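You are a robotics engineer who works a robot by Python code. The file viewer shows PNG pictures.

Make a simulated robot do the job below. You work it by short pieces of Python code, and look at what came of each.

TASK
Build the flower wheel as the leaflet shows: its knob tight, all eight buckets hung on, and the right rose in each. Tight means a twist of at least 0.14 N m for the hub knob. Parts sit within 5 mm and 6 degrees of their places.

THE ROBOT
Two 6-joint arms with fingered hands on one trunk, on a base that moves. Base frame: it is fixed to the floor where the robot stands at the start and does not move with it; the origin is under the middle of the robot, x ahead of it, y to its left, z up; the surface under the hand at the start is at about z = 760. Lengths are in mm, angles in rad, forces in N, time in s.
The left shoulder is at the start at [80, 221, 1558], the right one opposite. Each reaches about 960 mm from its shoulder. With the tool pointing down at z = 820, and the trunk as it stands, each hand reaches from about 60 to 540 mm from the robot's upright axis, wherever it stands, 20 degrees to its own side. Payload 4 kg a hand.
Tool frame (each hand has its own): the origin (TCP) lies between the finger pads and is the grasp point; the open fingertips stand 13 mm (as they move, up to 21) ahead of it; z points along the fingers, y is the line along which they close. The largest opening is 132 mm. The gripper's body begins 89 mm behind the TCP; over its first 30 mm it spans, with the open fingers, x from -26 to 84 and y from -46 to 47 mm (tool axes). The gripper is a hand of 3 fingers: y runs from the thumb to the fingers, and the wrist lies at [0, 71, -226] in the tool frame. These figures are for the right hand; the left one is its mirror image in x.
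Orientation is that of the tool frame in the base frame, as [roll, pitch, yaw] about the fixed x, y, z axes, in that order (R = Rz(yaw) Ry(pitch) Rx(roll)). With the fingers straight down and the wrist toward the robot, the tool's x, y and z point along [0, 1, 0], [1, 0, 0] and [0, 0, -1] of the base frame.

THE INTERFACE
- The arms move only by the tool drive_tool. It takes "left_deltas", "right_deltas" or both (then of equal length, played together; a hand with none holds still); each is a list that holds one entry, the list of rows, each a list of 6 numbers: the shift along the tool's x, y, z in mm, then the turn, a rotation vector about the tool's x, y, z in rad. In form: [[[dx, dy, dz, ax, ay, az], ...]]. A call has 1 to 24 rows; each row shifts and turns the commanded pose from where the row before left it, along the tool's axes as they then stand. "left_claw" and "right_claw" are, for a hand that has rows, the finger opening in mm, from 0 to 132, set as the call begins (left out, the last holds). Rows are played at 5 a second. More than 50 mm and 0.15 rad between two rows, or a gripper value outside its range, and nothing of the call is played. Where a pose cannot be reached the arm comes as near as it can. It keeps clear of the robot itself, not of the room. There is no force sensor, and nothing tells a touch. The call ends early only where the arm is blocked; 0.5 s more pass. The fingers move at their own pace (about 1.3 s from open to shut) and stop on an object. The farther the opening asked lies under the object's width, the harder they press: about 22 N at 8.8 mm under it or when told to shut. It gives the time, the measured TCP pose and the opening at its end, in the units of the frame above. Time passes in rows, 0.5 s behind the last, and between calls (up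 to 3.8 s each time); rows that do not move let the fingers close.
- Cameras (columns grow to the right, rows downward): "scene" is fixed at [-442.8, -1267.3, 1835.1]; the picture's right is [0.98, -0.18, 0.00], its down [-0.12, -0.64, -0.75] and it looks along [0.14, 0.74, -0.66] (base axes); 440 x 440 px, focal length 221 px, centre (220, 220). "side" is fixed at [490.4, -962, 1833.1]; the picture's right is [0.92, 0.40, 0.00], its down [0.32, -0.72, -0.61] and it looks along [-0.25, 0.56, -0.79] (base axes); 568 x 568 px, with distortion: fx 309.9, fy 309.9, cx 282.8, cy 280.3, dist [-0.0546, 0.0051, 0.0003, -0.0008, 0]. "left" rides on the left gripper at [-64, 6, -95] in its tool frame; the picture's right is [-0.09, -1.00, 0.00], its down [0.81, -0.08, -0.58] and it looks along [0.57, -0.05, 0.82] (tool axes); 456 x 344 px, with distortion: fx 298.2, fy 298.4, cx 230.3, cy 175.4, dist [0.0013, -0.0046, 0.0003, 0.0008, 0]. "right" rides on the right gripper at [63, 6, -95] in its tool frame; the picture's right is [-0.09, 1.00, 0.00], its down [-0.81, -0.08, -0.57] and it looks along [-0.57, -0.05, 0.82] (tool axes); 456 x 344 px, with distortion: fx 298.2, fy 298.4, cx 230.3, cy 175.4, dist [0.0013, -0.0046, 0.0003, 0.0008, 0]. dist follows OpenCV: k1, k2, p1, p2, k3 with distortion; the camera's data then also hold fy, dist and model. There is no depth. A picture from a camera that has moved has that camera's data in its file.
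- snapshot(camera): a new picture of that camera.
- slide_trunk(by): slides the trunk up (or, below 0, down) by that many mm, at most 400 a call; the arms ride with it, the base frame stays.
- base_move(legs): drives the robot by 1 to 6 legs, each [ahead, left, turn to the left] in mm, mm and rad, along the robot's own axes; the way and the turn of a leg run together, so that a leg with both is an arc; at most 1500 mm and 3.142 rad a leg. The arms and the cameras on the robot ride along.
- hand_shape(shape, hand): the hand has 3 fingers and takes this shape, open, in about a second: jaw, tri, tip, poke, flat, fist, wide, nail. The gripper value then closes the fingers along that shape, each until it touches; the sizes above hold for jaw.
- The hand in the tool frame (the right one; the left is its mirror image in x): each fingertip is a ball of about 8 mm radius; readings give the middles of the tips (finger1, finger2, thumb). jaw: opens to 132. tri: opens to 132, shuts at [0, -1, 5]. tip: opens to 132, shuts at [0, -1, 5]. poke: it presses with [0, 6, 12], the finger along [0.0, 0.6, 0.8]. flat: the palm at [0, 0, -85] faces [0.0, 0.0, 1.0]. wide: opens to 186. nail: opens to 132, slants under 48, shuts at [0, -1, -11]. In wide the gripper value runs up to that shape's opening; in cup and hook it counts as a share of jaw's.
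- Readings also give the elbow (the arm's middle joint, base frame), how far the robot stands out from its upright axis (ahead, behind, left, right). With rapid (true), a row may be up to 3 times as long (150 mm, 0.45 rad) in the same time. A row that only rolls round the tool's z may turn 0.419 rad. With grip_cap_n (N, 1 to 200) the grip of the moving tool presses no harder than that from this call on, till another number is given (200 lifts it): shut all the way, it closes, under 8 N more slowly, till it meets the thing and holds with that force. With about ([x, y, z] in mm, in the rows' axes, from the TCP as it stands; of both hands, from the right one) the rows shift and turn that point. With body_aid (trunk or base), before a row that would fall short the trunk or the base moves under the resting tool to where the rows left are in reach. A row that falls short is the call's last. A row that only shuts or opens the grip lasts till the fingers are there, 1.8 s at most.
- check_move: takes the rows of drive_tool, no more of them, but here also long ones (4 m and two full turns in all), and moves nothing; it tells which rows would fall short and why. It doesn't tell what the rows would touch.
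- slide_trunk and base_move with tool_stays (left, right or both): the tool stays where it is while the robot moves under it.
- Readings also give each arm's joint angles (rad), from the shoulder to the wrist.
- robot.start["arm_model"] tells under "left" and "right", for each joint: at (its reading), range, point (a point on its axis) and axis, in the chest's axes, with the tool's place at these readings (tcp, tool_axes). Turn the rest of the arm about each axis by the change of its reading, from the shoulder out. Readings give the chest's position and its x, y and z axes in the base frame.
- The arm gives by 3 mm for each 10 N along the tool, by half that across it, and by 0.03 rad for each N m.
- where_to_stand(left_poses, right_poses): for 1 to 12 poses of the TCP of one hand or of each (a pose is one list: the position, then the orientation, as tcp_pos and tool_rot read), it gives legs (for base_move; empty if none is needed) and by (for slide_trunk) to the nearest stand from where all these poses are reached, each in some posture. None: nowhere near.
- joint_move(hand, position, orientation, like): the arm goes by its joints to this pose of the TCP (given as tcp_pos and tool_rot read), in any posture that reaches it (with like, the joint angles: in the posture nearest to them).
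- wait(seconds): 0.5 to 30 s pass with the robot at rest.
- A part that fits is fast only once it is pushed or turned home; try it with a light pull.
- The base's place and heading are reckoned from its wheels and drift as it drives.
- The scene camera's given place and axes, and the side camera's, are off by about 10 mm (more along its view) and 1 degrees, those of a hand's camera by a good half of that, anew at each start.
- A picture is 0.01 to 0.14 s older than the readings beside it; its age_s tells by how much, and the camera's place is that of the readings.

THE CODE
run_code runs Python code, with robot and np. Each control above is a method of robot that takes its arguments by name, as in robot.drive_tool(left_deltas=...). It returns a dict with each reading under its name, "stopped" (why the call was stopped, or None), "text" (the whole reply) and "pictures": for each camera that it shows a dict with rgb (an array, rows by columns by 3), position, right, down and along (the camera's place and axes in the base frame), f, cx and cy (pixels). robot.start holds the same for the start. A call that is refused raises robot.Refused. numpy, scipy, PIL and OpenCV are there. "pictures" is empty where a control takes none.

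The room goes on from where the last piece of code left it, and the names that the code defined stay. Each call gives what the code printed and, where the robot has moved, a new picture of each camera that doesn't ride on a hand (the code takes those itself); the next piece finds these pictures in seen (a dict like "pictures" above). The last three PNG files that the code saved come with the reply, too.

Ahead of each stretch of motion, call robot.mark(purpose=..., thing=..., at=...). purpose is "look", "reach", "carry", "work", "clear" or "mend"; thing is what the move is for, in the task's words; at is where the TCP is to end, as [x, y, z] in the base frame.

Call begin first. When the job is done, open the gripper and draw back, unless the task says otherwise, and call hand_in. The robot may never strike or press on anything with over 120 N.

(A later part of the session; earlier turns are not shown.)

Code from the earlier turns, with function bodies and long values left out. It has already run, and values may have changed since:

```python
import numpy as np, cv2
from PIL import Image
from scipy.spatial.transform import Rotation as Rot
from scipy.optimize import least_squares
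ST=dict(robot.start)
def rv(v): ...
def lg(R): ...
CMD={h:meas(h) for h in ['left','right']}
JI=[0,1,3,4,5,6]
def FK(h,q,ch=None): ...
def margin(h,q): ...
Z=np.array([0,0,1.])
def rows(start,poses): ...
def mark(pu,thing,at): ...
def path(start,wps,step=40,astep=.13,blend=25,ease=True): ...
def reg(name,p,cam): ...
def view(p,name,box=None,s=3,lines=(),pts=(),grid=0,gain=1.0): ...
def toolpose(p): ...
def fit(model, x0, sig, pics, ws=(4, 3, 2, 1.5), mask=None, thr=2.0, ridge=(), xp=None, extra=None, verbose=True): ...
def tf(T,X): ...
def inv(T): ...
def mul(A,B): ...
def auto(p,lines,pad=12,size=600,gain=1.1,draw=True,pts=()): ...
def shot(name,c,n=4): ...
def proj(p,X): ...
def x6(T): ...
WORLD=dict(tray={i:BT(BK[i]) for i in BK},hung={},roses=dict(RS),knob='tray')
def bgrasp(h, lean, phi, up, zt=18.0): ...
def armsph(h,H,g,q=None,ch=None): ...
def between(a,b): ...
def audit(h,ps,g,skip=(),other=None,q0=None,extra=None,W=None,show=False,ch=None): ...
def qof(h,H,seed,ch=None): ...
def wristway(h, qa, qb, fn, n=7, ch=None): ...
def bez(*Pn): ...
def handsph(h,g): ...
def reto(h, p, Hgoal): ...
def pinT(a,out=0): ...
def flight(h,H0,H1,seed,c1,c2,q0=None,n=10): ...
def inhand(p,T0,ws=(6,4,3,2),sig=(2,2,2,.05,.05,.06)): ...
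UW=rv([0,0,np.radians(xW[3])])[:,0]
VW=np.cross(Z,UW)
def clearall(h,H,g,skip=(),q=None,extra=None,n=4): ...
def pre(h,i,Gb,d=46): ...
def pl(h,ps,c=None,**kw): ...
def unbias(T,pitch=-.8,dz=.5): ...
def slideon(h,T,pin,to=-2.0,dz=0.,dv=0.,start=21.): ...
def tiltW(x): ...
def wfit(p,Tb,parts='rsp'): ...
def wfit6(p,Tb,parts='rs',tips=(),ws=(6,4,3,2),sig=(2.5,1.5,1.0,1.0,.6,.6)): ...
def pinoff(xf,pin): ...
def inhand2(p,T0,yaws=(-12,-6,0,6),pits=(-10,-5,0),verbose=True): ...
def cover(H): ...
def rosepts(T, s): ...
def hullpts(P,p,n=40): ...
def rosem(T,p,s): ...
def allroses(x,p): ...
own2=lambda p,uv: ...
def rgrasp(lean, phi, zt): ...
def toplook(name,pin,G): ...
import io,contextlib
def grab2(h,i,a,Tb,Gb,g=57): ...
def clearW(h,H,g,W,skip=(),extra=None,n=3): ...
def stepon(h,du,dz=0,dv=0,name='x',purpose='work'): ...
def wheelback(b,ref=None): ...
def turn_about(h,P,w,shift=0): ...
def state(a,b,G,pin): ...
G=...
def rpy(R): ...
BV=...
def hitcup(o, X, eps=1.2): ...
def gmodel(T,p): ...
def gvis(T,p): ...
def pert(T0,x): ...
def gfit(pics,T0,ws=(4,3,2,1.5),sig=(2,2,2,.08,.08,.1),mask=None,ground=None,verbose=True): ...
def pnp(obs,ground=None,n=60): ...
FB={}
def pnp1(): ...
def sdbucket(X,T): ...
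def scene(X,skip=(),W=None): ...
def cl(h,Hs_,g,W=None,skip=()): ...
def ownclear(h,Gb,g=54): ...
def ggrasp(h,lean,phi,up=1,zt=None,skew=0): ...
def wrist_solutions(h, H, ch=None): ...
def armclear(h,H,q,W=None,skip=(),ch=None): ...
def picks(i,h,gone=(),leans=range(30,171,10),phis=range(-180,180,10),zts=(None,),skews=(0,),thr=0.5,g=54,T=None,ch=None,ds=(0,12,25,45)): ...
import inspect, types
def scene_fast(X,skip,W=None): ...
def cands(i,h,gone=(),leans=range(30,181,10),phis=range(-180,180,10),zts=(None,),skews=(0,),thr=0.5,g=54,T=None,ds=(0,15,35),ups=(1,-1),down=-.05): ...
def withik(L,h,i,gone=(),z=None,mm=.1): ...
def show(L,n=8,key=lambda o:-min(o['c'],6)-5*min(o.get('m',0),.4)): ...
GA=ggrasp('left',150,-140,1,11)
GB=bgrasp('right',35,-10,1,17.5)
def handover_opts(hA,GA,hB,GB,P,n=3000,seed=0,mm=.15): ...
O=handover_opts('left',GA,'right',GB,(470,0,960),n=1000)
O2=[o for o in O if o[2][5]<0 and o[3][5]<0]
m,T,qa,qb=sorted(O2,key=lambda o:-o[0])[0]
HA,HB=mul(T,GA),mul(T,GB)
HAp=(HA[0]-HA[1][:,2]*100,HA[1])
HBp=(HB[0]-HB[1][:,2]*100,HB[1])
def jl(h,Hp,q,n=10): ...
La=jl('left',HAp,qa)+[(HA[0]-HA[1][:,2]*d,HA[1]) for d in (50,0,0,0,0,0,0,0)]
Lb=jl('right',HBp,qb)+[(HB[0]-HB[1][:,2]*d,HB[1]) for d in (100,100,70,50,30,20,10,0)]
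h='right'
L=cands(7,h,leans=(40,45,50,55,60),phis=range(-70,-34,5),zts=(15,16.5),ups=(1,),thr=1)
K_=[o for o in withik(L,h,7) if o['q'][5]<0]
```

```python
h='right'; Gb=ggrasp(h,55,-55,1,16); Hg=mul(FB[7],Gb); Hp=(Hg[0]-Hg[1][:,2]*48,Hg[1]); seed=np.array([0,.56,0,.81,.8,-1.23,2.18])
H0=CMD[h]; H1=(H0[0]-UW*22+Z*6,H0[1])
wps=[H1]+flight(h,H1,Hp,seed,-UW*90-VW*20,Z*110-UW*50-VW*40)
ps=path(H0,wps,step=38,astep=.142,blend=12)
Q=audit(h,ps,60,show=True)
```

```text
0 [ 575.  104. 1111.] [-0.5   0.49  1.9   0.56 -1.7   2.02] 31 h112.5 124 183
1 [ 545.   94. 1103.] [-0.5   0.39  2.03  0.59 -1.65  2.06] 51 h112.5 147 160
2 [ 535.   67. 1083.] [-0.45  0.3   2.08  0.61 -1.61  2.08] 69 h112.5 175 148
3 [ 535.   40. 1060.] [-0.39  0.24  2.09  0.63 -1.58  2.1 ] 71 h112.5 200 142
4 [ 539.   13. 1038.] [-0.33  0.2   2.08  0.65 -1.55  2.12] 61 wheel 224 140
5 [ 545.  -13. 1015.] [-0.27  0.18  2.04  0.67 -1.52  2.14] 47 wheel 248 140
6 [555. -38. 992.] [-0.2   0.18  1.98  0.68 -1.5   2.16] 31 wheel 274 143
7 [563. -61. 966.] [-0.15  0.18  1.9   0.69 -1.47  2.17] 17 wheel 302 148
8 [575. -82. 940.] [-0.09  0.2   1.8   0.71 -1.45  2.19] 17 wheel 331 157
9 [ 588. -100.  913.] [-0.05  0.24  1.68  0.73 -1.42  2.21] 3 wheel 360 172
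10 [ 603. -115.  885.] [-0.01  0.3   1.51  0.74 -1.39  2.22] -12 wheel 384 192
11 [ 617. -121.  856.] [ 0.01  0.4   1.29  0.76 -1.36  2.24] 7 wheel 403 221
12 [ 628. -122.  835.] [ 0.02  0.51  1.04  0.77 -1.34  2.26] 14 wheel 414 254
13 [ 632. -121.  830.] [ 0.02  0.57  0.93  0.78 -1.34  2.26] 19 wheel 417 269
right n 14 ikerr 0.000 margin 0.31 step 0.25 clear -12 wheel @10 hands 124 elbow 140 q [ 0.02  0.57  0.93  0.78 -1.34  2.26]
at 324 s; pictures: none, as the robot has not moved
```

```python
def bestflight(h,H0,H1,seed,g,c1s,c2s,extra=None,skip=(),q0=None,cap=45,other=True,Ho=None,go_=None,lam=.03):
    oh='left' if h=='right' else 'right'; So=armsph(oh,Ho or CMD[oh],go_ or ST[oh+'_finger_gap'])
    qa=qof(h,H0,ST[h+'_joint angles'] if q0 is None else q0); qb=qof(h,H1,seed); S=handsph(h,g)
    if extra is not None: S=np.r_[S,extra]
    res=[]
    for c1 in c1s:
        for c2 in c2s:
            try: qs=wristway(h,qa,qb,bez(H0[0],H0[0]+c1,H1[0]+c2,H1[0]),n=20)
            except Exception: continue
            Hs_=[FK(h,q)[:2] for q in qs]; X=np.vstack([tf(H,S[:,:3]) for H in Hs_]); rr=np.tile(S[:,3],len(Hs_))
            d=np.min([v-rr for v in scene(X,skip).values()],0).reshape(len(Hs_),-1).min(1)
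            P=np.array([H0[0]]+[H[0] for H in Hs_]); ln=np.linalg.norm(np.diff(P,axis=0),axis=1).sum()
            near=np.minimum(np.linalg.norm(P[1:]-H0[0],axis=1),np.linalg.norm(P[1:]-H1[0],axis=1))
            sc=(d+np.maximum(0,70-near)*.5).min()
            if other: sc=min(sc,min(between((tf(H,S[:,:3]),S[:,3]),So) for H in Hs_[::2])+10)
            mm=min(min(margin(h,q),q[1]+.47) for q in qs)
            res.append((min(sc,cap)-lam*ln-200*max(0,.1-mm),c1,c2,round(sc,1),round(ln),round(mm,2)))
    res.sort(key=lambda r:-r[0]); print([(np.round(r[1]@np.c_[UW,VW,Z]),np.round(r[2]@np.c_[UW,VW,Z]),*r[3:]) for r in res[:2]]); return res[0][1],res[0][2]
import itertools
uvz=lambda u,v,z: UW*u+VW*v+Z*z
grid=lambda us,vs,zs:[uvz(*c) for c in itertools.product(us,vs,zs)]
c1,c2=bestflight(h,H1,Hp,seed,60,grid((-60,-110),(-20,-90),(-40,0)),grid((-120,-60,0),(-130,-70),(30,90)))
wps=[H1]+flight(h,H1,Hp,seed,c1,c2); ps=path(H0,wps,step=38,astep=.142,blend=12)
Q=audit(h,ps,60,show=True)
```

```text
[(array([-110.,  -90.,  -40.]), array([-120., -130.,   30.]), np.float64(32.8), 480, np.float64(0.32)), (array([-60., -90., -40.]), array([-120., -130.,   30.]), np.float64(30.8), 460, np.float64(0.32))]
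0 [ 574.  104. 1111.] [-0.5   0.49  1.9   0.56 -1.7   2.02] 31 h112.5 125 182
1 [ 546.   88. 1100.] [-0.5   0.39  2.03  0.57 -1.68  2.04] 53 h112.5 152 161
2 [ 524.   65. 1082.] [-0.47  0.28  2.12  0.59 -1.65  2.06] 81 h112.5 183 143
3 [ 509.   39. 1061.] [-0.42  0.2   2.17  0.61 -1.62  2.08] 98 h112.5 214 129
4 [ 500.   13. 1038.] [-0.37  0.13  2.19  0.62 -1.59  2.1 ] 99 wheel 241 119
5 [ 495.  -14. 1014.] [-0.31  0.07  2.18  0.64 -1.57  2.11] 93 wheel 268 112
6 [495. -41. 990.] [-0.24  0.03  2.16  0.65 -1.54  2.13] 89 wheel 295 108
7 [499. -67. 965.] [-0.17  0.02  2.11  0.67 -1.52  2.14] 67 wheel 322 107
8 [507. -91. 940.] [-0.1   0.02  2.03  0.68 -1.49  2.16] 60 wheel 350 110
9 [ 517. -113.  912.] [-0.04  0.04  1.93  0.7  -1.46  2.18] 65 wheel 378 117
10 [ 536. -130.  887.] [ 0.01  0.1   1.79  0.72 -1.43  2.2 ] 43 wheel 400 135
11 [ 561. -139.  863.] [ 0.04  0.19  1.61  0.74 -1.4   2.22] 32 wheel 414 162
12 [ 592. -139.  843.] [ 0.04  0.31  1.37  0.75 -1.37  2.24] 25 b7 421 200
13 [ 622. -129.  831.] [ 0.03  0.49  1.06  0.77 -1.34  2.26] 19 b7 422 249
14 [ 632. -121.  830.] [ 0.02  0.57  0.93  0.78 -1.34  2.26] 19 wheel 417 269
right n 15 ikerr 0.000 margin 0.31 step 0.31 clear 19 wheel @14 hands 125 elbow 107 q [ 0.02  0.57  0.93  0.78 -1.34  2.26]
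at 324 s; pictures: none, as the robot has not moved
```

```python
mark('mend','bucket',Hg[0])
pl(h,ps,57)
a=shot('Rm7a','right'); T7=gfit([a],FB[7],ws=(8,6,4,3,2),ground=760.5); print(tf(T7,(0,0,18))-tf(FB[7],(0,0,18)),np.degrees(lg(T7[1]@FB[7][1].T)))
view(a,'/tmp/a.png',s=2.4,lines=gvis(T7,a)+[(l,(0,255,0)) for l in gvis(FB[6],a)])
```

```text
right t 327.8 pos [ 631.7 -119.9  832.3] err [0.091 1.399 1.914] rot err [ 0.004 -0.    -0.004] gap 57.0 q [ 0.014  0.548  0.     0.974  0.771 -1.346  2.283]
Rm7a cam-tool minus cmd [0.6 0.7 0.8] [ 2.4 -1.7 -1.7]
fit [ 0.917 -0.823 -0.458  0.011  0.045 -0.02 ] 
 sd [0.195 0.164 0.252 0.006 0.005 0.009] [('Rm7a', 105, 0.6)]
[ 0.917 -0.823 -0.458] [0.111 2.509 1.442]
at 328 s; pictures: scene, side, a.png
```

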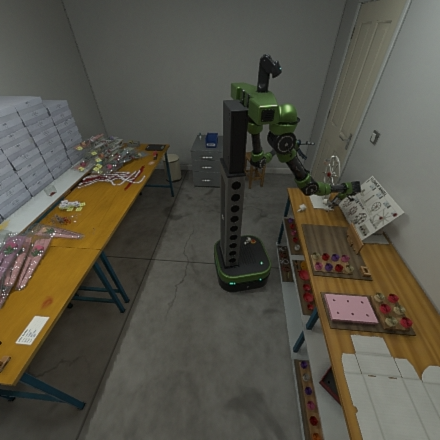

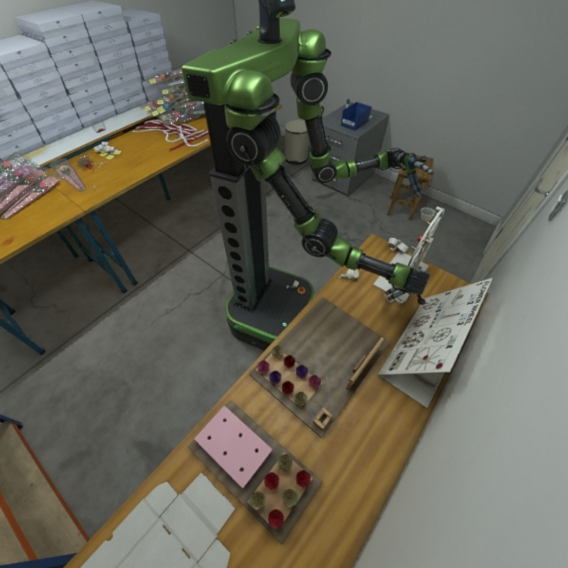

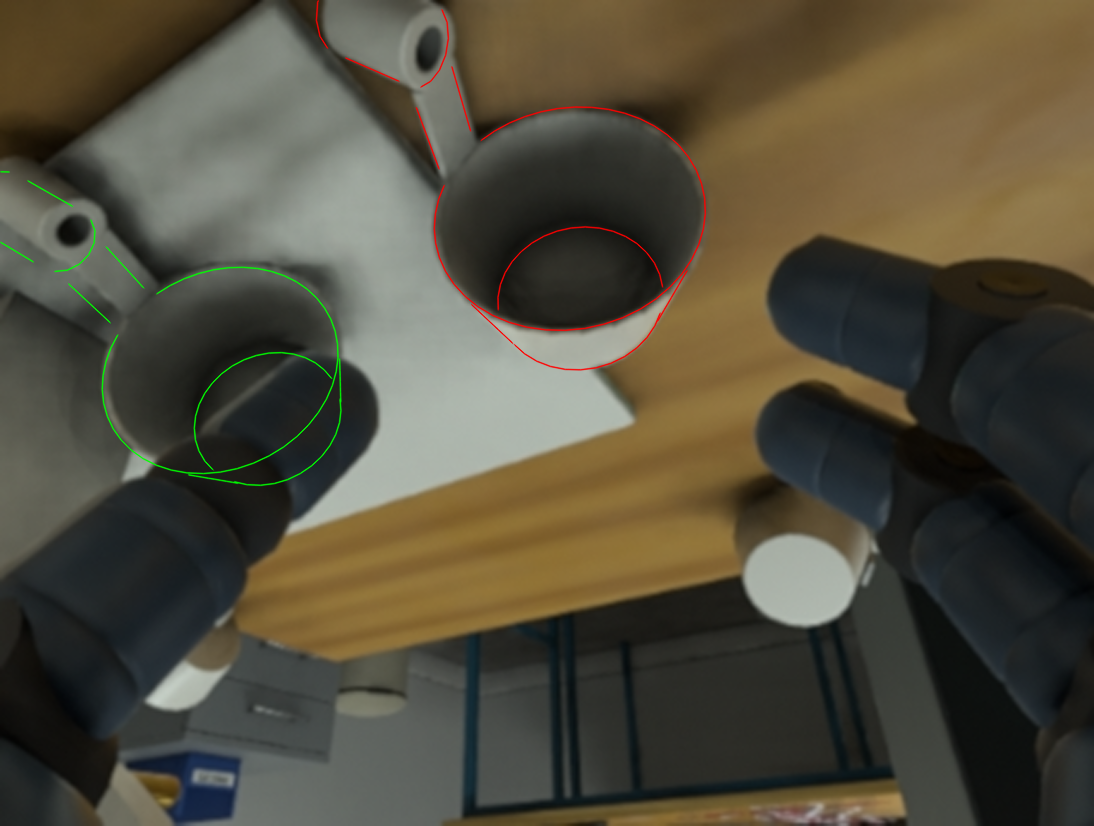

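```python
FB[7]=T7; WORLD['tray'][7]=T7
T6=gfit([a],FB[6],ws=(6,4,3,2),ground=765.5); print(tf(T6,(0,0,18))-tf(FB[6],(0,0,18)),np.degrees(lg(T6[1]@FB[6][1].T))); FB[6]=T6; WORLD['tray'][6]=T6
Hg=mul(T7,Gb); print(clearall(h,Hg,57,skip=('b7',)))
def goin(h,a,Hg,g=57,step=11,name='x'):
    H1=reto(h,a,Hg); H1=((H1[0]+Hg[0])/2,H1[1])
    pl(h,path(CMD[h],[H1],step=step),g,quiet=True)
    return shot(name,h)
a=goin(h,a,Hg,name='Rm7b'); T7=gfit([a],T7,ws=(4,3,2)); e=toolpose(a)[0]-mul(T7,Gb)[0]; print('off',e,e@Hg[1])
view(a,'/tmp/a.png',s=2,lines=gvis(T7,a))
```

```text
fit [-0.526 -0.799 -1.484 -0.026 -0.033 -0.069] 
 sd [0.125 0.472 0.409 0.009 0.011 0.011] [('Rm7a', 62, 0.34)]
[-0.526 -0.799 -1.484] [-4.231  1.078 -1.524]
[('plate', 6.8, [0.0, -36.0, 4.0]), ('table', 8.8, [12.0, 36.0, 4.0]), ('b6', 12.9, [0.0, -36.0, 4.0]), ('wheel', 19.3, [-32.0, -8.0, -125.0])]
Rm7b cam-tool minus cmd [-0.9 -0.3  1.2] [ 2.4 -5.  -3.9]
fit [-0.796  1.782  0.216 -0.01  -0.026 -0.024] 
 sd [0.068 0.11  0.112 0.005 0.005 0.006] [('Rm7b', 97, 0.69)]
off [-0.427 -2.52   0.577] [ 0.913  2.256 -0.97 ]
at 329 s; pictures: scene, side, a.png
```

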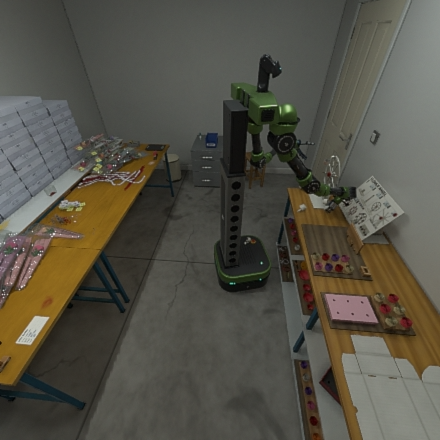

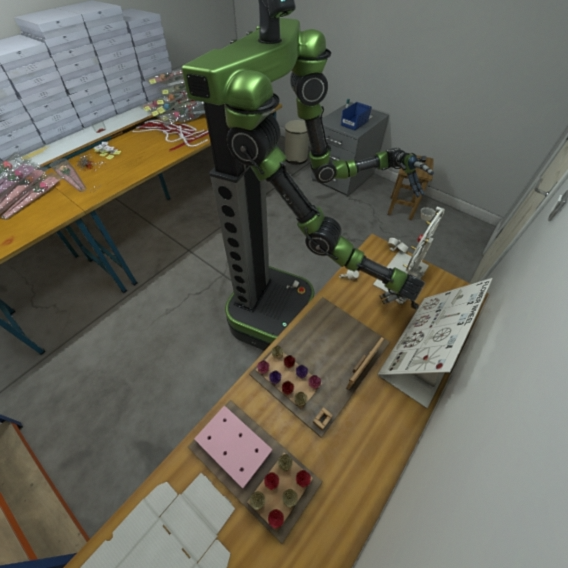

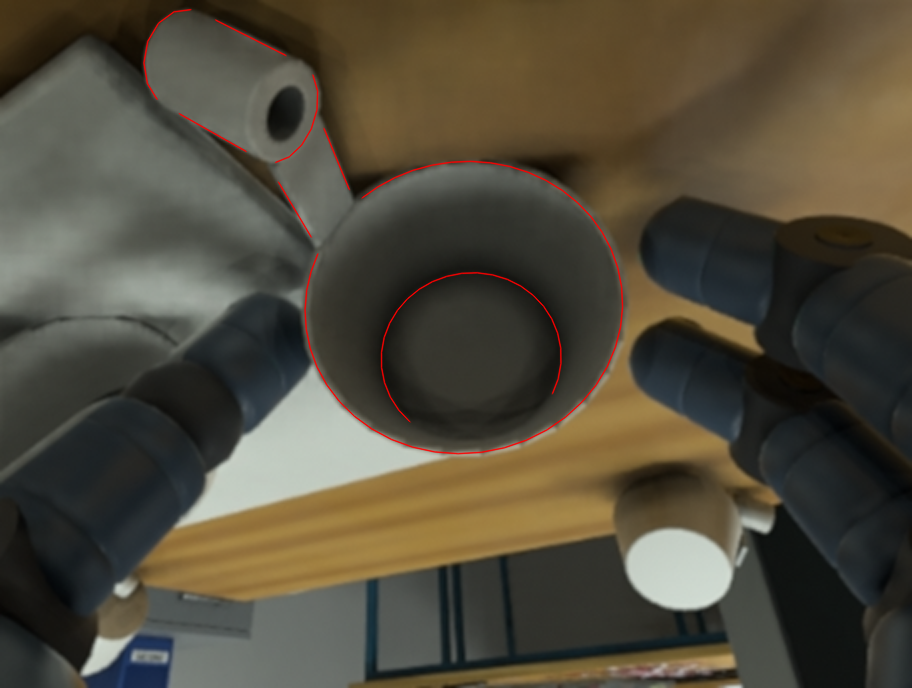

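```python
def shut(h,T,e=None,name='x',cap=18,claw=28):
    Hc=CMD[h] if e is None else (CMD[h][0]-e,CMD[h][1])
    pl(h,[Hc]*5,claw,grip_cap_n=cap)
    a=shot(name,h); T=gfit([a],T,ws=(10,7,5,3,2),sig=(3,3,3,.15,.15,.15)); G=mul(inv(toolpose(a)),T); view(a,'/tmp/a.png',s=2,lines=gvis(T,a)); return a,T,G
def gdesc(h,G):
    Gb=inv(G); z=Gb[1][:,2]; tips=tf(Gb,np.array([[12,ST[h+'_finger_gap']/2+8,4.5],[-12,ST[h+'_finger_gap']/2+8,4.5],[0,-ST[h+'_finger_gap']/2-8,4.5]]))
    print('lean %.1f phi %.1f skew %.1f'%(np.degrees(np.arccos(-z[2])),np.degrees(np.arctan2(z[1],z[0])),np.degrees(np.arcsin(Gb[1][2,1]))),'tips z',tips[:,2].round(1),'az',np.degrees(np.arctan2(tips[:,1],tips[:,0])).round(0))
a,T,G=shut(h,T7,e*.8,'Rm7c'); gdesc(h,G); WORLD['tray'].pop(7)
```

```text
right t 331.0 pos [ 616.5 -109.7  785.8] err [-2.527 -0.652  1.315] rot err [ 0.002 -0.006 -0.006] gap 30.9 q [-0.007  0.586  0.     0.763  0.796 -1.257  2.183]
Rm7c cam-tool minus cmd [ 0.1 -0.4  1.5] [ 0.8 -6.1 -2.4]
fit [-0.495 -0.324 -1.953 -0.286 -0.153 -0.226] 
 sd [0.107 0.253 0.139 0.008 0.006 0.013] [('Rm7c', 55, 0.68)]
lean 36.2 phi -35.6 skew -3.9 tips z [24.   9.9 20.1] az [-112. -160.   54.]
at 331 s; pictures: scene, side, a.png
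```

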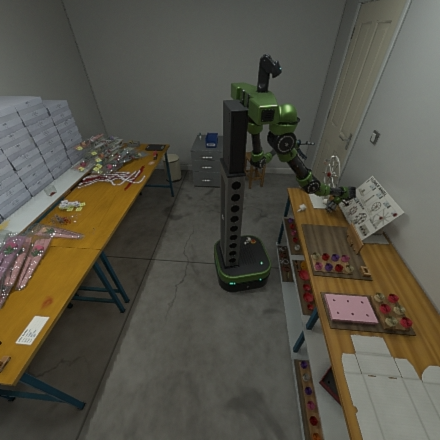

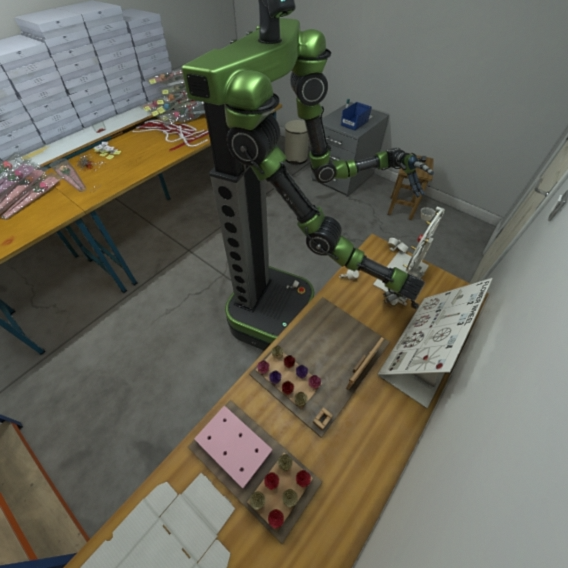

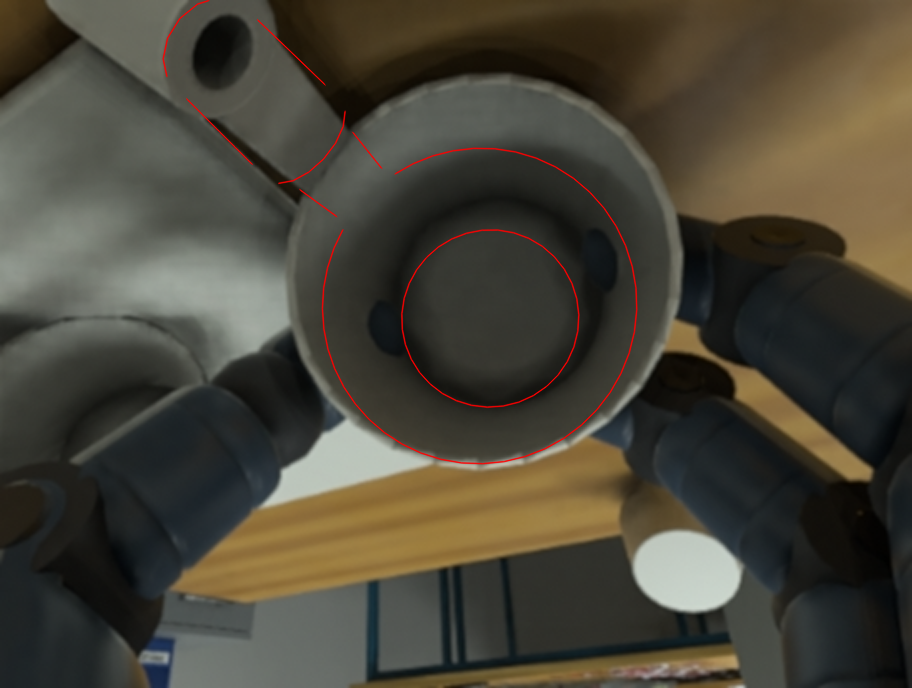

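```python
def rimfit(a,T0,rim,pts,sig=1.):
    # rim: pixel points on the rim; pts: [(bucket point, pixel)]
    rim=np.array(rim,float); th=np.linspace(0,2*np.pi,361)
    def res(x):
        T=pert(T0,x); uv=proj(a,tf(T,np.c_[25.2*np.cos(th),25.2*np.sin(th),np.full(361,29.1)]))
        d=np.linalg.norm(uv[None]-rim[:,None],axis=2).min(1)
        return np.r_[d,np.concatenate([proj(a,tf(T,X))-np.array(u) for X,u in pts]),x[:3]/30,x[3:]/.6]
    r_=least_squares(res,np.zeros(6)); print('cost',r_.cost); return pert(T0,r_.x)
T1=(T7[0]+T7[1][:,2]*18,T7[1])
T1=rimfit(a,T1,np.array([(490,73),(600,105),(682,265),(620,415),(480,468),(340,410),(288,280),(400,92)])/2,[((24.6,0,55.5),(223/2,52/2)),((0,0,1.2),(495/2,297/2))])
T=gfit([a],T1,ws=(5,3,2),sig=(3,3,3,.1,.1,.1)); G=mul(inv(toolpose(a)),T); gdesc(h,G)
print(tf(T,(0,0,18))-tf(T7,(0,0,18)),np.degrees(lg(T7[1].T@T[1])), tf(T,BV)[:,2].min())
view(a,'/tmp/a.png',s=2,lines=gvis(T,a))
b=shot('Lm7c','left'); auto(b,gvis(T,b),pad=30,size=800); Image.fromarray(auto(b,gvis(T,b),pad=30,size=800)).save('/tmp/b.png')
print({k:v for k,v in ST.items() if k.startswith('right')})
```

```text
cost 3.3494425597659725
fit [ 0.345  0.085 -0.007 -0.001  0.019 -0.018] 
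 sd [0.074 0.069 0.108 0.004 0.007 0.005] [('Rm7c', 69, 0.27)]
lean 39.0 phi -43.2 skew -4.6 tips z [  4.4 -10.6   0.7] az [-123. -174.   48.]
[ 13.25  -12.327   6.003] [-15.16   -5.223  -5.099] 763.3016869057476
Lm7c cam-tool minus cmd [-2.3 -1.5  1.6] [ 0.4 -3.8  1.3]
{'right_tcp_pos': [616.5, -109.7, 785.8], 'right_tool_rot': [3.116, 0.412, -0.683], 'right_finger_gap': 30.9, 'right_shape': 'jaw', 'right_fingertips': [[12.4, 26.5, 5.1], [-11.4, 15.1, 2.5], [-0.2, -19.8, 1.8]], 'right_joint angles': [-0.007, 0.586, 0.0, 0.763, 0.796, -1.257, 2.183], 'right_elbow': [315.3, -217.4, 1109.7], "right joints allow a turn about the tool's z of": [0.524, -0.349], 'right hand out of reach, approached as far as the arm can': "row 11 (row 11: the arm would meet the robot's body; short by 26.0 mm and 0.0 rad)"}
at 331 s; pictures: a.png, b.png
```

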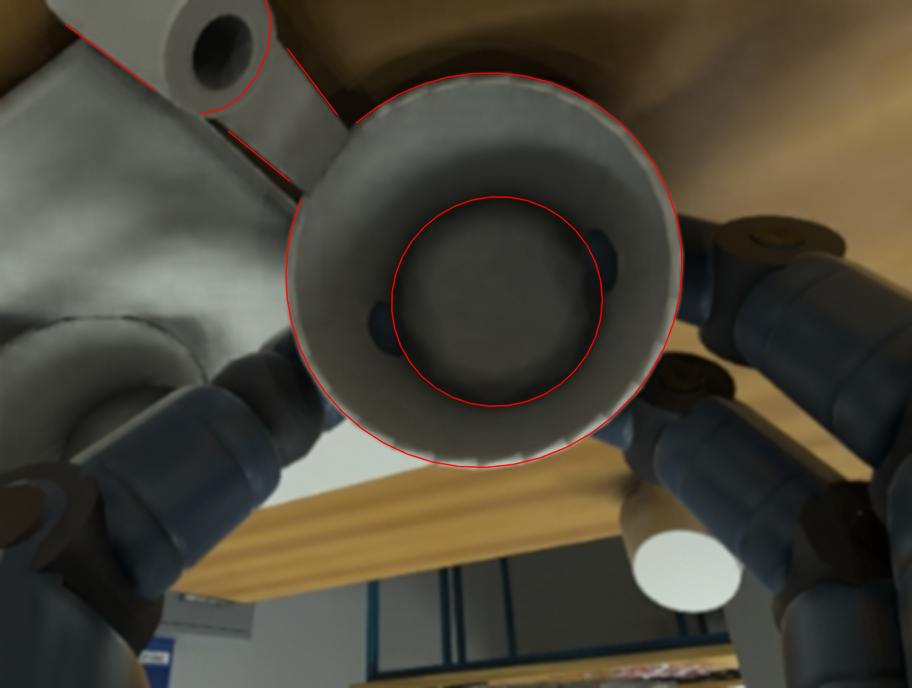

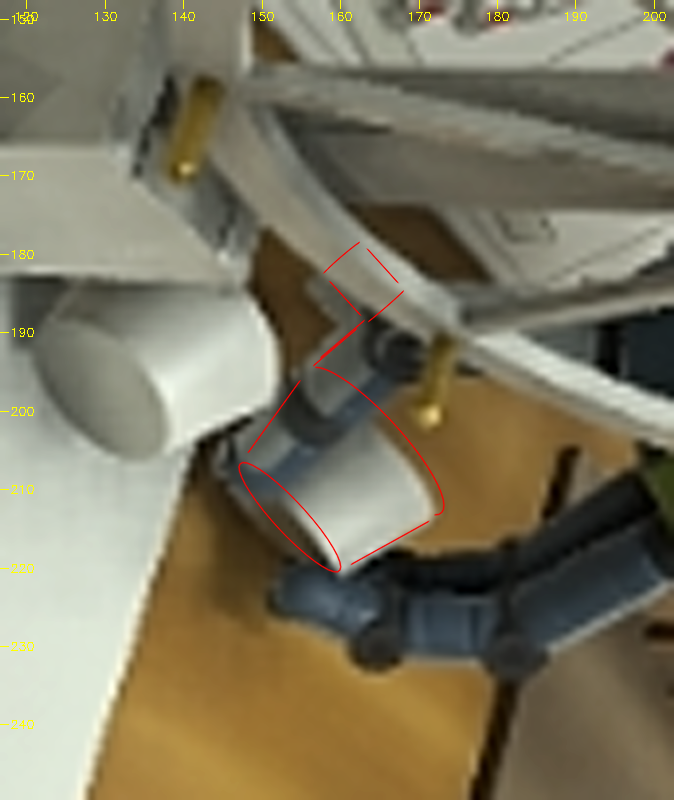

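```python
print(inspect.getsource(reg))
PP=[v for k,v in globals().items() if isinstance(v,dict) and 'Rm7c' in v]; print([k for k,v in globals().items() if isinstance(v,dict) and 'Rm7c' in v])
names=[k for k in PP[0] if k[1]=='b']; print(names)
for n in names:
    p=PP[0][n]
    if 'st' in p: hh=p['cam']; print(n,p['st'][hh+'_finger_gap'],p['st'][hh+'_fingertips'],p['st'][hh+'_tcp_pos'],np.round(p['st'][hh+'_tool_rot'],2))
```

```text
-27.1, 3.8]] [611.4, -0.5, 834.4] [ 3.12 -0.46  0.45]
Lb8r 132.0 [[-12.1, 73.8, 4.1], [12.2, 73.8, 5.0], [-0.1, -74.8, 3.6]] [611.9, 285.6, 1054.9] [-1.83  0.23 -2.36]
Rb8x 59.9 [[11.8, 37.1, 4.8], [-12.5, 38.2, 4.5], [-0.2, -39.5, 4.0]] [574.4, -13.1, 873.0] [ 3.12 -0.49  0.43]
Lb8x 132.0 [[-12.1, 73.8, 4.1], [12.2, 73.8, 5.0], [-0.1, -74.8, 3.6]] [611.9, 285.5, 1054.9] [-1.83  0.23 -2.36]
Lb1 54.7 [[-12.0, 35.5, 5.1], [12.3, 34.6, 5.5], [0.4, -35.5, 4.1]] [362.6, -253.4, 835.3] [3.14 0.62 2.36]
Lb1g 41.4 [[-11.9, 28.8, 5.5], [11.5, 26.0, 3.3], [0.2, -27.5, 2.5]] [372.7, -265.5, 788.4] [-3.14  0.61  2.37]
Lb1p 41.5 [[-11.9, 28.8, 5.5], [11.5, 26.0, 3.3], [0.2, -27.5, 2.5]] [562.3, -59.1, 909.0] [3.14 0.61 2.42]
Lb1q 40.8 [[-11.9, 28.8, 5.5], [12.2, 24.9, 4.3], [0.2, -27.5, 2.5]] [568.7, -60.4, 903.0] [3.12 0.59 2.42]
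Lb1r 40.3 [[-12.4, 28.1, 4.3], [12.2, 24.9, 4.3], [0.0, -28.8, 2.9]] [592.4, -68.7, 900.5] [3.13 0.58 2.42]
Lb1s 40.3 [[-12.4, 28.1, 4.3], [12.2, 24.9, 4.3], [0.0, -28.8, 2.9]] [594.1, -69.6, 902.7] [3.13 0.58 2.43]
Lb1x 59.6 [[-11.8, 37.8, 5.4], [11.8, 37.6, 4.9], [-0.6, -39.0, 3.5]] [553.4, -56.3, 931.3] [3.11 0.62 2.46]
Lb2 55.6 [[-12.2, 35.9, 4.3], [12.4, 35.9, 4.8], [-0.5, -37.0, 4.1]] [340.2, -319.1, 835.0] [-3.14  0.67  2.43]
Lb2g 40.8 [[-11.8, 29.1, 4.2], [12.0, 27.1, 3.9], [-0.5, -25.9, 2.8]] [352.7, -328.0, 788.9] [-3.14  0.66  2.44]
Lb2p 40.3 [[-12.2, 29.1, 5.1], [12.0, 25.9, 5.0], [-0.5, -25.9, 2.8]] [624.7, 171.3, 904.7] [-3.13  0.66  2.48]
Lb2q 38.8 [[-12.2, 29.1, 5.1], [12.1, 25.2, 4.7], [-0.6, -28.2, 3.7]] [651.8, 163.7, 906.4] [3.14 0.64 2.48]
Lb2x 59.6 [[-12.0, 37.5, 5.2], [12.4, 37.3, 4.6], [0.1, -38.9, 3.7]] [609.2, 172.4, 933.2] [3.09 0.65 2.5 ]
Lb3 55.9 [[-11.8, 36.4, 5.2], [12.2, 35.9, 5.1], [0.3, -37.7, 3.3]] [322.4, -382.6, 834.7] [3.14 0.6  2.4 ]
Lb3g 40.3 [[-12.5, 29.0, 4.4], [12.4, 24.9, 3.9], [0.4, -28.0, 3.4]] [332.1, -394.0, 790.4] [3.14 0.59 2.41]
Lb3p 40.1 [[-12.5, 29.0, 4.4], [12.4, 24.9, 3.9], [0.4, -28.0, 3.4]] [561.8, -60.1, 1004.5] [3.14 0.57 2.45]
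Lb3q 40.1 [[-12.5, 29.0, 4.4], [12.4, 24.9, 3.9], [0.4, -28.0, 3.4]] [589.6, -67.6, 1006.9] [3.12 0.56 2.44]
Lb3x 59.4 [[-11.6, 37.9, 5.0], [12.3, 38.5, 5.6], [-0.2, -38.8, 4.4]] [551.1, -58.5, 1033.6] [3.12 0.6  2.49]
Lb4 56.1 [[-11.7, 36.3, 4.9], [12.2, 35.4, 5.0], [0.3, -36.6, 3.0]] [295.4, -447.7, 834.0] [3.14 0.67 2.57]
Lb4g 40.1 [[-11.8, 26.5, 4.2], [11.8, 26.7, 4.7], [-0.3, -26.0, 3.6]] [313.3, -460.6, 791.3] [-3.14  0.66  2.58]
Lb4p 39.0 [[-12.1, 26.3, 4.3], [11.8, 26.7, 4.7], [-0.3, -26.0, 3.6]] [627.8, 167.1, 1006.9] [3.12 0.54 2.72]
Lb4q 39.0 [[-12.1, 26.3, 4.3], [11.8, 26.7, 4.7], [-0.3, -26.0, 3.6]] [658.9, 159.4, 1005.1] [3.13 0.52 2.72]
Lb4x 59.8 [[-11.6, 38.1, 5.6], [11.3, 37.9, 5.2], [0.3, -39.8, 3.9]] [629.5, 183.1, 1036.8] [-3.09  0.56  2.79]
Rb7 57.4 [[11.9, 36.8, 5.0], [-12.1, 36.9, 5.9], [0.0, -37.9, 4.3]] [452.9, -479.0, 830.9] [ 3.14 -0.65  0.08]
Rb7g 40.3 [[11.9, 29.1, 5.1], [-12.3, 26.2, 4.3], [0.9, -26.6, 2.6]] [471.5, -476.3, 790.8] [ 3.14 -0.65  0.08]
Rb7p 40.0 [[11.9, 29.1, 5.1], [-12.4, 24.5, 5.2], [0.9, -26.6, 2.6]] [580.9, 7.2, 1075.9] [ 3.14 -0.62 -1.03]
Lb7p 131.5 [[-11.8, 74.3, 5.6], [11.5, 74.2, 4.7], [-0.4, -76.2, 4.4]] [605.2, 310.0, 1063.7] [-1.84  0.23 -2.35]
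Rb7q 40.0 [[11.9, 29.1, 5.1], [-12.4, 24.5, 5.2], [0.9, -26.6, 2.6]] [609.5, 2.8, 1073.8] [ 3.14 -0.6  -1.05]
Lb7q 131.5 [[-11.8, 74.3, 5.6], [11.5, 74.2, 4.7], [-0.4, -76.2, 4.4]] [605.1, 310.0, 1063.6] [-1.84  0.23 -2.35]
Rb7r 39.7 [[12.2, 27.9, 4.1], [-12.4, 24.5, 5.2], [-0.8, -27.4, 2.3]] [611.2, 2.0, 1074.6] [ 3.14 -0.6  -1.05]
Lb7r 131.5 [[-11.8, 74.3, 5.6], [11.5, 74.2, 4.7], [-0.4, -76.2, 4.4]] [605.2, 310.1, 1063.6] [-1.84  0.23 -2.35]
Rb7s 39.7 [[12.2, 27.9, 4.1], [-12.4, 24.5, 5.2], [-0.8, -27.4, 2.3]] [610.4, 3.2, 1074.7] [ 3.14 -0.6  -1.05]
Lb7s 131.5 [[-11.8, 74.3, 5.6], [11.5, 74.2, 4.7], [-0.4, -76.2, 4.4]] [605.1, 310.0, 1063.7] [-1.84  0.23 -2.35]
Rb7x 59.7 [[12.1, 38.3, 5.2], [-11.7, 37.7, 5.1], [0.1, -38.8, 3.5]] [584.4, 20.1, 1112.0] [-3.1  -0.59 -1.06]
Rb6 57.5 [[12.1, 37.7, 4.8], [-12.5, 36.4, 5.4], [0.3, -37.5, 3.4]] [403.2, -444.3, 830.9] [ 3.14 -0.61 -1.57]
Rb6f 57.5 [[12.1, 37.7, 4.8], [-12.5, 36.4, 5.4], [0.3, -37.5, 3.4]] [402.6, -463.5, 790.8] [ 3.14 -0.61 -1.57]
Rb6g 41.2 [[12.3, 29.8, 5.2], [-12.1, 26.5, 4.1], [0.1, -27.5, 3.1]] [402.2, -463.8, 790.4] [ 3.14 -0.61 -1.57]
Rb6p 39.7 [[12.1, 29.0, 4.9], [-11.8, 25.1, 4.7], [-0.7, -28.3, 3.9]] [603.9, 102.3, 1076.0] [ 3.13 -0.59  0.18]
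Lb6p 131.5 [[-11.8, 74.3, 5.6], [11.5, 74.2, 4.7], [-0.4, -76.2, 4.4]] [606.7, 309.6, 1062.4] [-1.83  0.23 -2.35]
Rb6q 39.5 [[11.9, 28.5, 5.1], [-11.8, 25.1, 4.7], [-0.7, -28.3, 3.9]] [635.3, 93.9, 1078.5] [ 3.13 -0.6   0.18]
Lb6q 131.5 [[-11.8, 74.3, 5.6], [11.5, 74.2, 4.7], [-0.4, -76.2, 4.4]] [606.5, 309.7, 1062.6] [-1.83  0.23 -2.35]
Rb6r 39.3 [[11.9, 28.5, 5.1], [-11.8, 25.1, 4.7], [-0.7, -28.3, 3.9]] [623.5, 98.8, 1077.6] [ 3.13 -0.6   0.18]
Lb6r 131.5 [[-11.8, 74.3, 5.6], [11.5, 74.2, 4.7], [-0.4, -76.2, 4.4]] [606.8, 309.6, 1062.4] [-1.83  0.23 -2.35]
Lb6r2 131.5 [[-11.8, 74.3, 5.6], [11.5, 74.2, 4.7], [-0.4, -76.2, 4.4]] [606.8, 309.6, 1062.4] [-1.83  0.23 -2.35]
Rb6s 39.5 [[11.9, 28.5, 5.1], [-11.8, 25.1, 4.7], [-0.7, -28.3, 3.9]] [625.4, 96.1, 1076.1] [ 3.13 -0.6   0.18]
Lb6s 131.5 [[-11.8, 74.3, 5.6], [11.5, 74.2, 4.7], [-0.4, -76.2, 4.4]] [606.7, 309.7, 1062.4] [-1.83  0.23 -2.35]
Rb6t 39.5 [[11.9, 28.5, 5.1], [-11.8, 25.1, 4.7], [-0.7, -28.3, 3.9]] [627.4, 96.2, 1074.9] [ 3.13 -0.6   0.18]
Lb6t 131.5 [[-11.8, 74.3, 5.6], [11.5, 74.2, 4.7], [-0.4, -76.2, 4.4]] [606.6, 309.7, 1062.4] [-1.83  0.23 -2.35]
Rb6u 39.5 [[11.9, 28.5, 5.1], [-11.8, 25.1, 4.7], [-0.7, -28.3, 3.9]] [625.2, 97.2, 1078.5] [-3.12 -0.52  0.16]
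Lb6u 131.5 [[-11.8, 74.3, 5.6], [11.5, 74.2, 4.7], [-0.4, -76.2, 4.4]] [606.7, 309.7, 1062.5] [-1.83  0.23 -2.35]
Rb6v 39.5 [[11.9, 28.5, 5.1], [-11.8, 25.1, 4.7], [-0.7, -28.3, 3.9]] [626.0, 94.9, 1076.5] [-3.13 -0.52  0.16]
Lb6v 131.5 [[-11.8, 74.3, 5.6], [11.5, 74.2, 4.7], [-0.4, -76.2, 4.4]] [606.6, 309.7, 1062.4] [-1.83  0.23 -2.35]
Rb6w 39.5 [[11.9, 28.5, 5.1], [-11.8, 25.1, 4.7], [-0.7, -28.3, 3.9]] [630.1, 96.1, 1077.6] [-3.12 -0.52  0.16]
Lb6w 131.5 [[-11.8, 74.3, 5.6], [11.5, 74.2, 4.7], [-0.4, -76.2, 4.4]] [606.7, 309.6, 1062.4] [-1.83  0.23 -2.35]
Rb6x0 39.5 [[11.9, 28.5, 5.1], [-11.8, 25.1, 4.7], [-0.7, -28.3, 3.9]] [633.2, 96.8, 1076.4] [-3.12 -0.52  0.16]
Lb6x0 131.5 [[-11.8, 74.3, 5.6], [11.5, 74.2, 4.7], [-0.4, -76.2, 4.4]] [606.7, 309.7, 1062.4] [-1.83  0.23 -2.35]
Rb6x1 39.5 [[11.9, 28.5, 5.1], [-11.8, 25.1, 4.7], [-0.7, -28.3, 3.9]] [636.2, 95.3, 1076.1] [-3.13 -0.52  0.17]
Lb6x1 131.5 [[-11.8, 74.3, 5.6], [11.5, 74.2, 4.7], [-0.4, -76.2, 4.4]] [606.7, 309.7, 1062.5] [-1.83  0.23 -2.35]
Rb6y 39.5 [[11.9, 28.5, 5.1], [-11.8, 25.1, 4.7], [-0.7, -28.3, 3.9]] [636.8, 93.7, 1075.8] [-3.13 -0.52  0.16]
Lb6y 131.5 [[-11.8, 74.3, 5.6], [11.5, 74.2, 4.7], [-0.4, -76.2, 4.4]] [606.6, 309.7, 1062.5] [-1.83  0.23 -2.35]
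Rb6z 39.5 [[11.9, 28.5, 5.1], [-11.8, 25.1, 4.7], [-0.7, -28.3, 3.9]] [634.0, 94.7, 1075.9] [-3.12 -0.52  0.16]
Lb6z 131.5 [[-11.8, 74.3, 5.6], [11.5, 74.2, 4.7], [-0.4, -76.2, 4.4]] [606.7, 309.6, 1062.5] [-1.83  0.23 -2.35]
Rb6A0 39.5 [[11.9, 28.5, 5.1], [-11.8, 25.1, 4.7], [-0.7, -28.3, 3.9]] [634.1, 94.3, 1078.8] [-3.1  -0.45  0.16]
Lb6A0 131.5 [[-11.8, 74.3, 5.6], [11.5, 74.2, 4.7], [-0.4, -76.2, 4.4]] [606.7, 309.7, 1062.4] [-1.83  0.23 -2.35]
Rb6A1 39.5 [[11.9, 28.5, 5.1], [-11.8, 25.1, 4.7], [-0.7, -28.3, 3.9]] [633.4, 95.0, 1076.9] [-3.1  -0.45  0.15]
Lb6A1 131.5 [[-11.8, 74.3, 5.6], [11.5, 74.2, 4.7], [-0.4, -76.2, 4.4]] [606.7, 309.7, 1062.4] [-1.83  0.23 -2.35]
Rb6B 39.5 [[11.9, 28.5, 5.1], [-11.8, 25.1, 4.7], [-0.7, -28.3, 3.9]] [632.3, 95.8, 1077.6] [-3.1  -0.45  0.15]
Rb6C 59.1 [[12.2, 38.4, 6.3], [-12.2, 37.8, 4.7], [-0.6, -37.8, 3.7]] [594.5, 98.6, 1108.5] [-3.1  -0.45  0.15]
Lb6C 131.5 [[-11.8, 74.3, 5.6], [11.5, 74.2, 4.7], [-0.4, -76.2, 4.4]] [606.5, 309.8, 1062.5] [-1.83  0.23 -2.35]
at 331 s; pictures: none, as the robot has not moved
```

```python
mark('mend','bucket',CMD[h][0])
pl(h,[CMD[h]]*2,62)
a=shot('Rm7d','right'); T0=(T7[0]+T7[1][:,2]*18*np.array([1,1,0]),T7[1])
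view(a,'/tmp/a.png',s=2,lines=gvis(T0,a),grid=20)
p=PP[0]['Rb6g']; view(p,'/tmp/b.png',s=1.5)
```

```text
right t 332.6 pos [ 616.5 -109.6  785.9] err [-2.527 -0.552  1.415] rot err [ 0.002 -0.006 -0.006] gap 61.5 q [-0.009  0.586  0.     0.763  0.796 -1.257  2.183]
Rm7d cam-tool minus cmd [ 0.1 -0.3  1.6] [ 0.7 -6.1 -2.4]
at 333 s; pictures: scene, side, a.png, b.png
```

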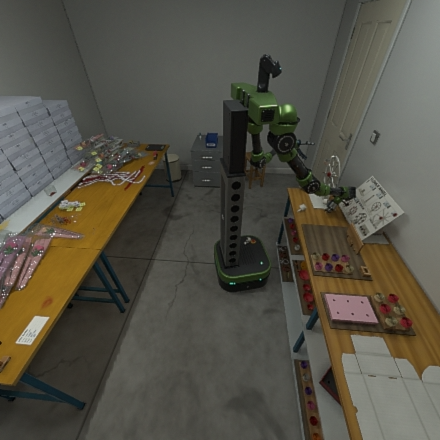

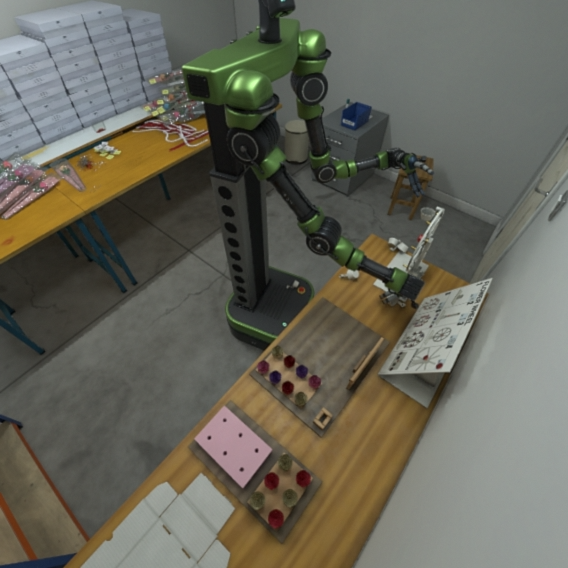

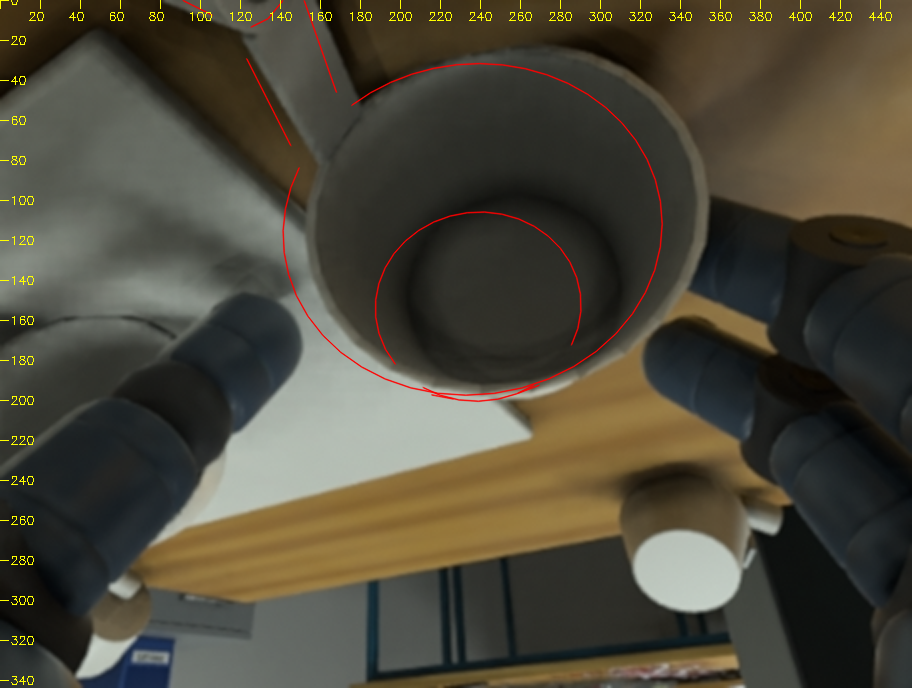

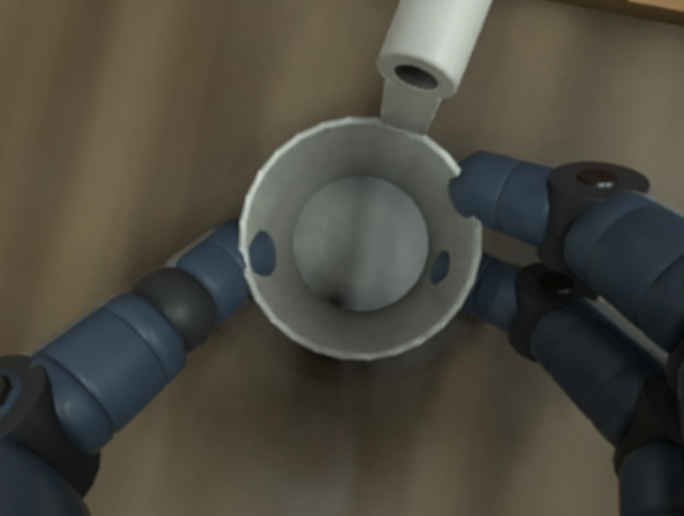

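```python
T1=rimfit(a,T0,np.array([(540,46),(650,88),(710,205),(650,330),(510,398),(370,350),(308,225),(420,72)])/2,[((24.6,0,29.1),(338/2,132/2)),((0,0,1.2),(517/2,290/2))])
T7=gfit([a],T1,ws=(5,3,2),sig=(3,3,3,.1,.1,.1),ground=760.5); FB[7]=T7; WORLD['tray'][7]=T7; print(tf(T7,(0,0,18)),T7[1][:,2],T7[1][:,0])
view(a,'/tmp/a.png',s=2,lines=gvis(T7,a))
def gdesc(h,G,st=None):
    st=st or ST; Gb=inv(G); z=Gb[1][:,2]; tips=tf(Gb,np.array(st[h+'_fingertips']))
    pen=(18.4+tips[:,2]*7/29.1+8.23)-np.hypot(tips[:,0],tips[:,1])
    print('lean %.1f phi %.1f skew %.1f'%(np.degrees(np.arccos(-z[2])),np.degrees(np.arctan2(z[1],z[0])),np.degrees(np.arcsin(Gb[1][2,1]))),'tips z',tips[:,2].round(1),'az',np.degrees(np.arctan2(tips[:,1],tips[:,0])).round(0),'pen',pen.round(1))
for n,hh,ph in (('Rb6f','right',-15),('Rb6g','right',-15),('Rb6p','right',-15),('Rb6B','right',-15),('Lb1g','left',0),('Lb1s','left',0),('Lb3g','left',0),('Lb3q','left',0),('Lb4g','left',0),('Lb4q','left',0),('Rb7g','right',0)):
    p=PP[0][n]
    with contextlib.redirect_stdout(io.StringIO()):
        best=None
        for ph in (-25,-12,0,12):
            T_=inhand(p,mul(toolpose(p),inv(bgrasp(hh,35,ph,1))),ws=(10,7,5,3,2),sig=(3,3,3,.1,.1,.2)); k=fit.data[0][2].sum()
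            if best is None or k>best[0]: best=(k,T_)
    print(n,round(best[0]),end=' '); gdesc(hh,mul(inv(toolpose(p)),best[1]),p['st'])
p=PP[0]['Rm7b']; gdesc('right',mul(inv(toolpose(p)),gfit([p],mul(toolpose(p),inv(Gb)),ws=(10,7,4,2),verbose=False)),p['st'])
```

```text
cost 17.994233457033083
fit [ 0.261  0.163 -0.396 -0.007 -0.001 -0.006] 
 sd [0.079 0.064 0.075 0.003 0.004 0.006] [('Rm7d', 91, 0.44)]
[ 631.42  -126.871  783.902] [ 0.82  -0.535  0.202] [ 0.54   0.605 -0.586]
Rb6f 85 lean 34.5 phi 2.5 skew 0.3 tips z [25.5 11.  19.5] az [ -72. -103.   94.] pen [-5.2 -7.5 -7.2]
Rb6g 73 lean 34.0 phi 1.5 skew 0.7 tips z [24.4 11.6 18.6] az [ -67. -110.   94.] pen [2.2 2.1 2.3]
Rb6p 90 lean 33.1 phi 2.9 skew 0.0 tips z [24.6 11.7 18.5] az [ -68. -110.   96.] pen [2.6 2.8 2.1]
Rb6B 75 lean 25.6 phi -24.3 skew -0.3 tips z [21.3 11.4 17.2] az [ -95. -140.   69.] pen [2.5 2.7 1.4]
Lb1g 112 lean 34.7 phi -25.2 skew 0.3 tips z [22.2 10.7 17.5] az [  44.   86. -118.] pen [2.5 2.4 2.1]
Lb1s 110 lean 29.6 phi -26.5 skew -0.6 tips z [22.2 10.1 17.9] az [  44.   89. -118.] pen [2.6 2.4 1.5]
Lb3g 112 lean 32.5 phi -24.1 skew 0.2 tips z [23.9 10.9 17.6] az [  46.   91. -118.] pen [2.5 2.5 2.1]
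Lb3q 105 lean 31.4 phi -23.5 skew 0.6 tips z [24.  11.4 17.6] az [  47.   92. -118.] pen [2.6 2.3 2.1]
Lb4g 59 lean 40.6 phi 18.3 skew 7.8 tips z [28.1 12.7 14.1] az [ 70. 113. -75.] pen [8.7 5.1 0.4]
Lb4q 62 lean 38.3 phi -19.4 skew -10.7 tips z [17.9  3.3 21.1] az [ 61.  97. -88.] pen [-1.2 -0.3  8.3]
Rb7g 77 lean 35.4 phi -21.1 skew 0.4 tips z [23.6 10.2 18.8] az [ -90. -132.   69.] pen [2.6 2.3 3.3]
lean 54.0 phi -54.1 skew 0.8 tips z [27.8  8.4 17. ] az [-132. -154.   38.] pen [-5.9 -9.3 -4.4]
at 333 s; pictures: a.png
```

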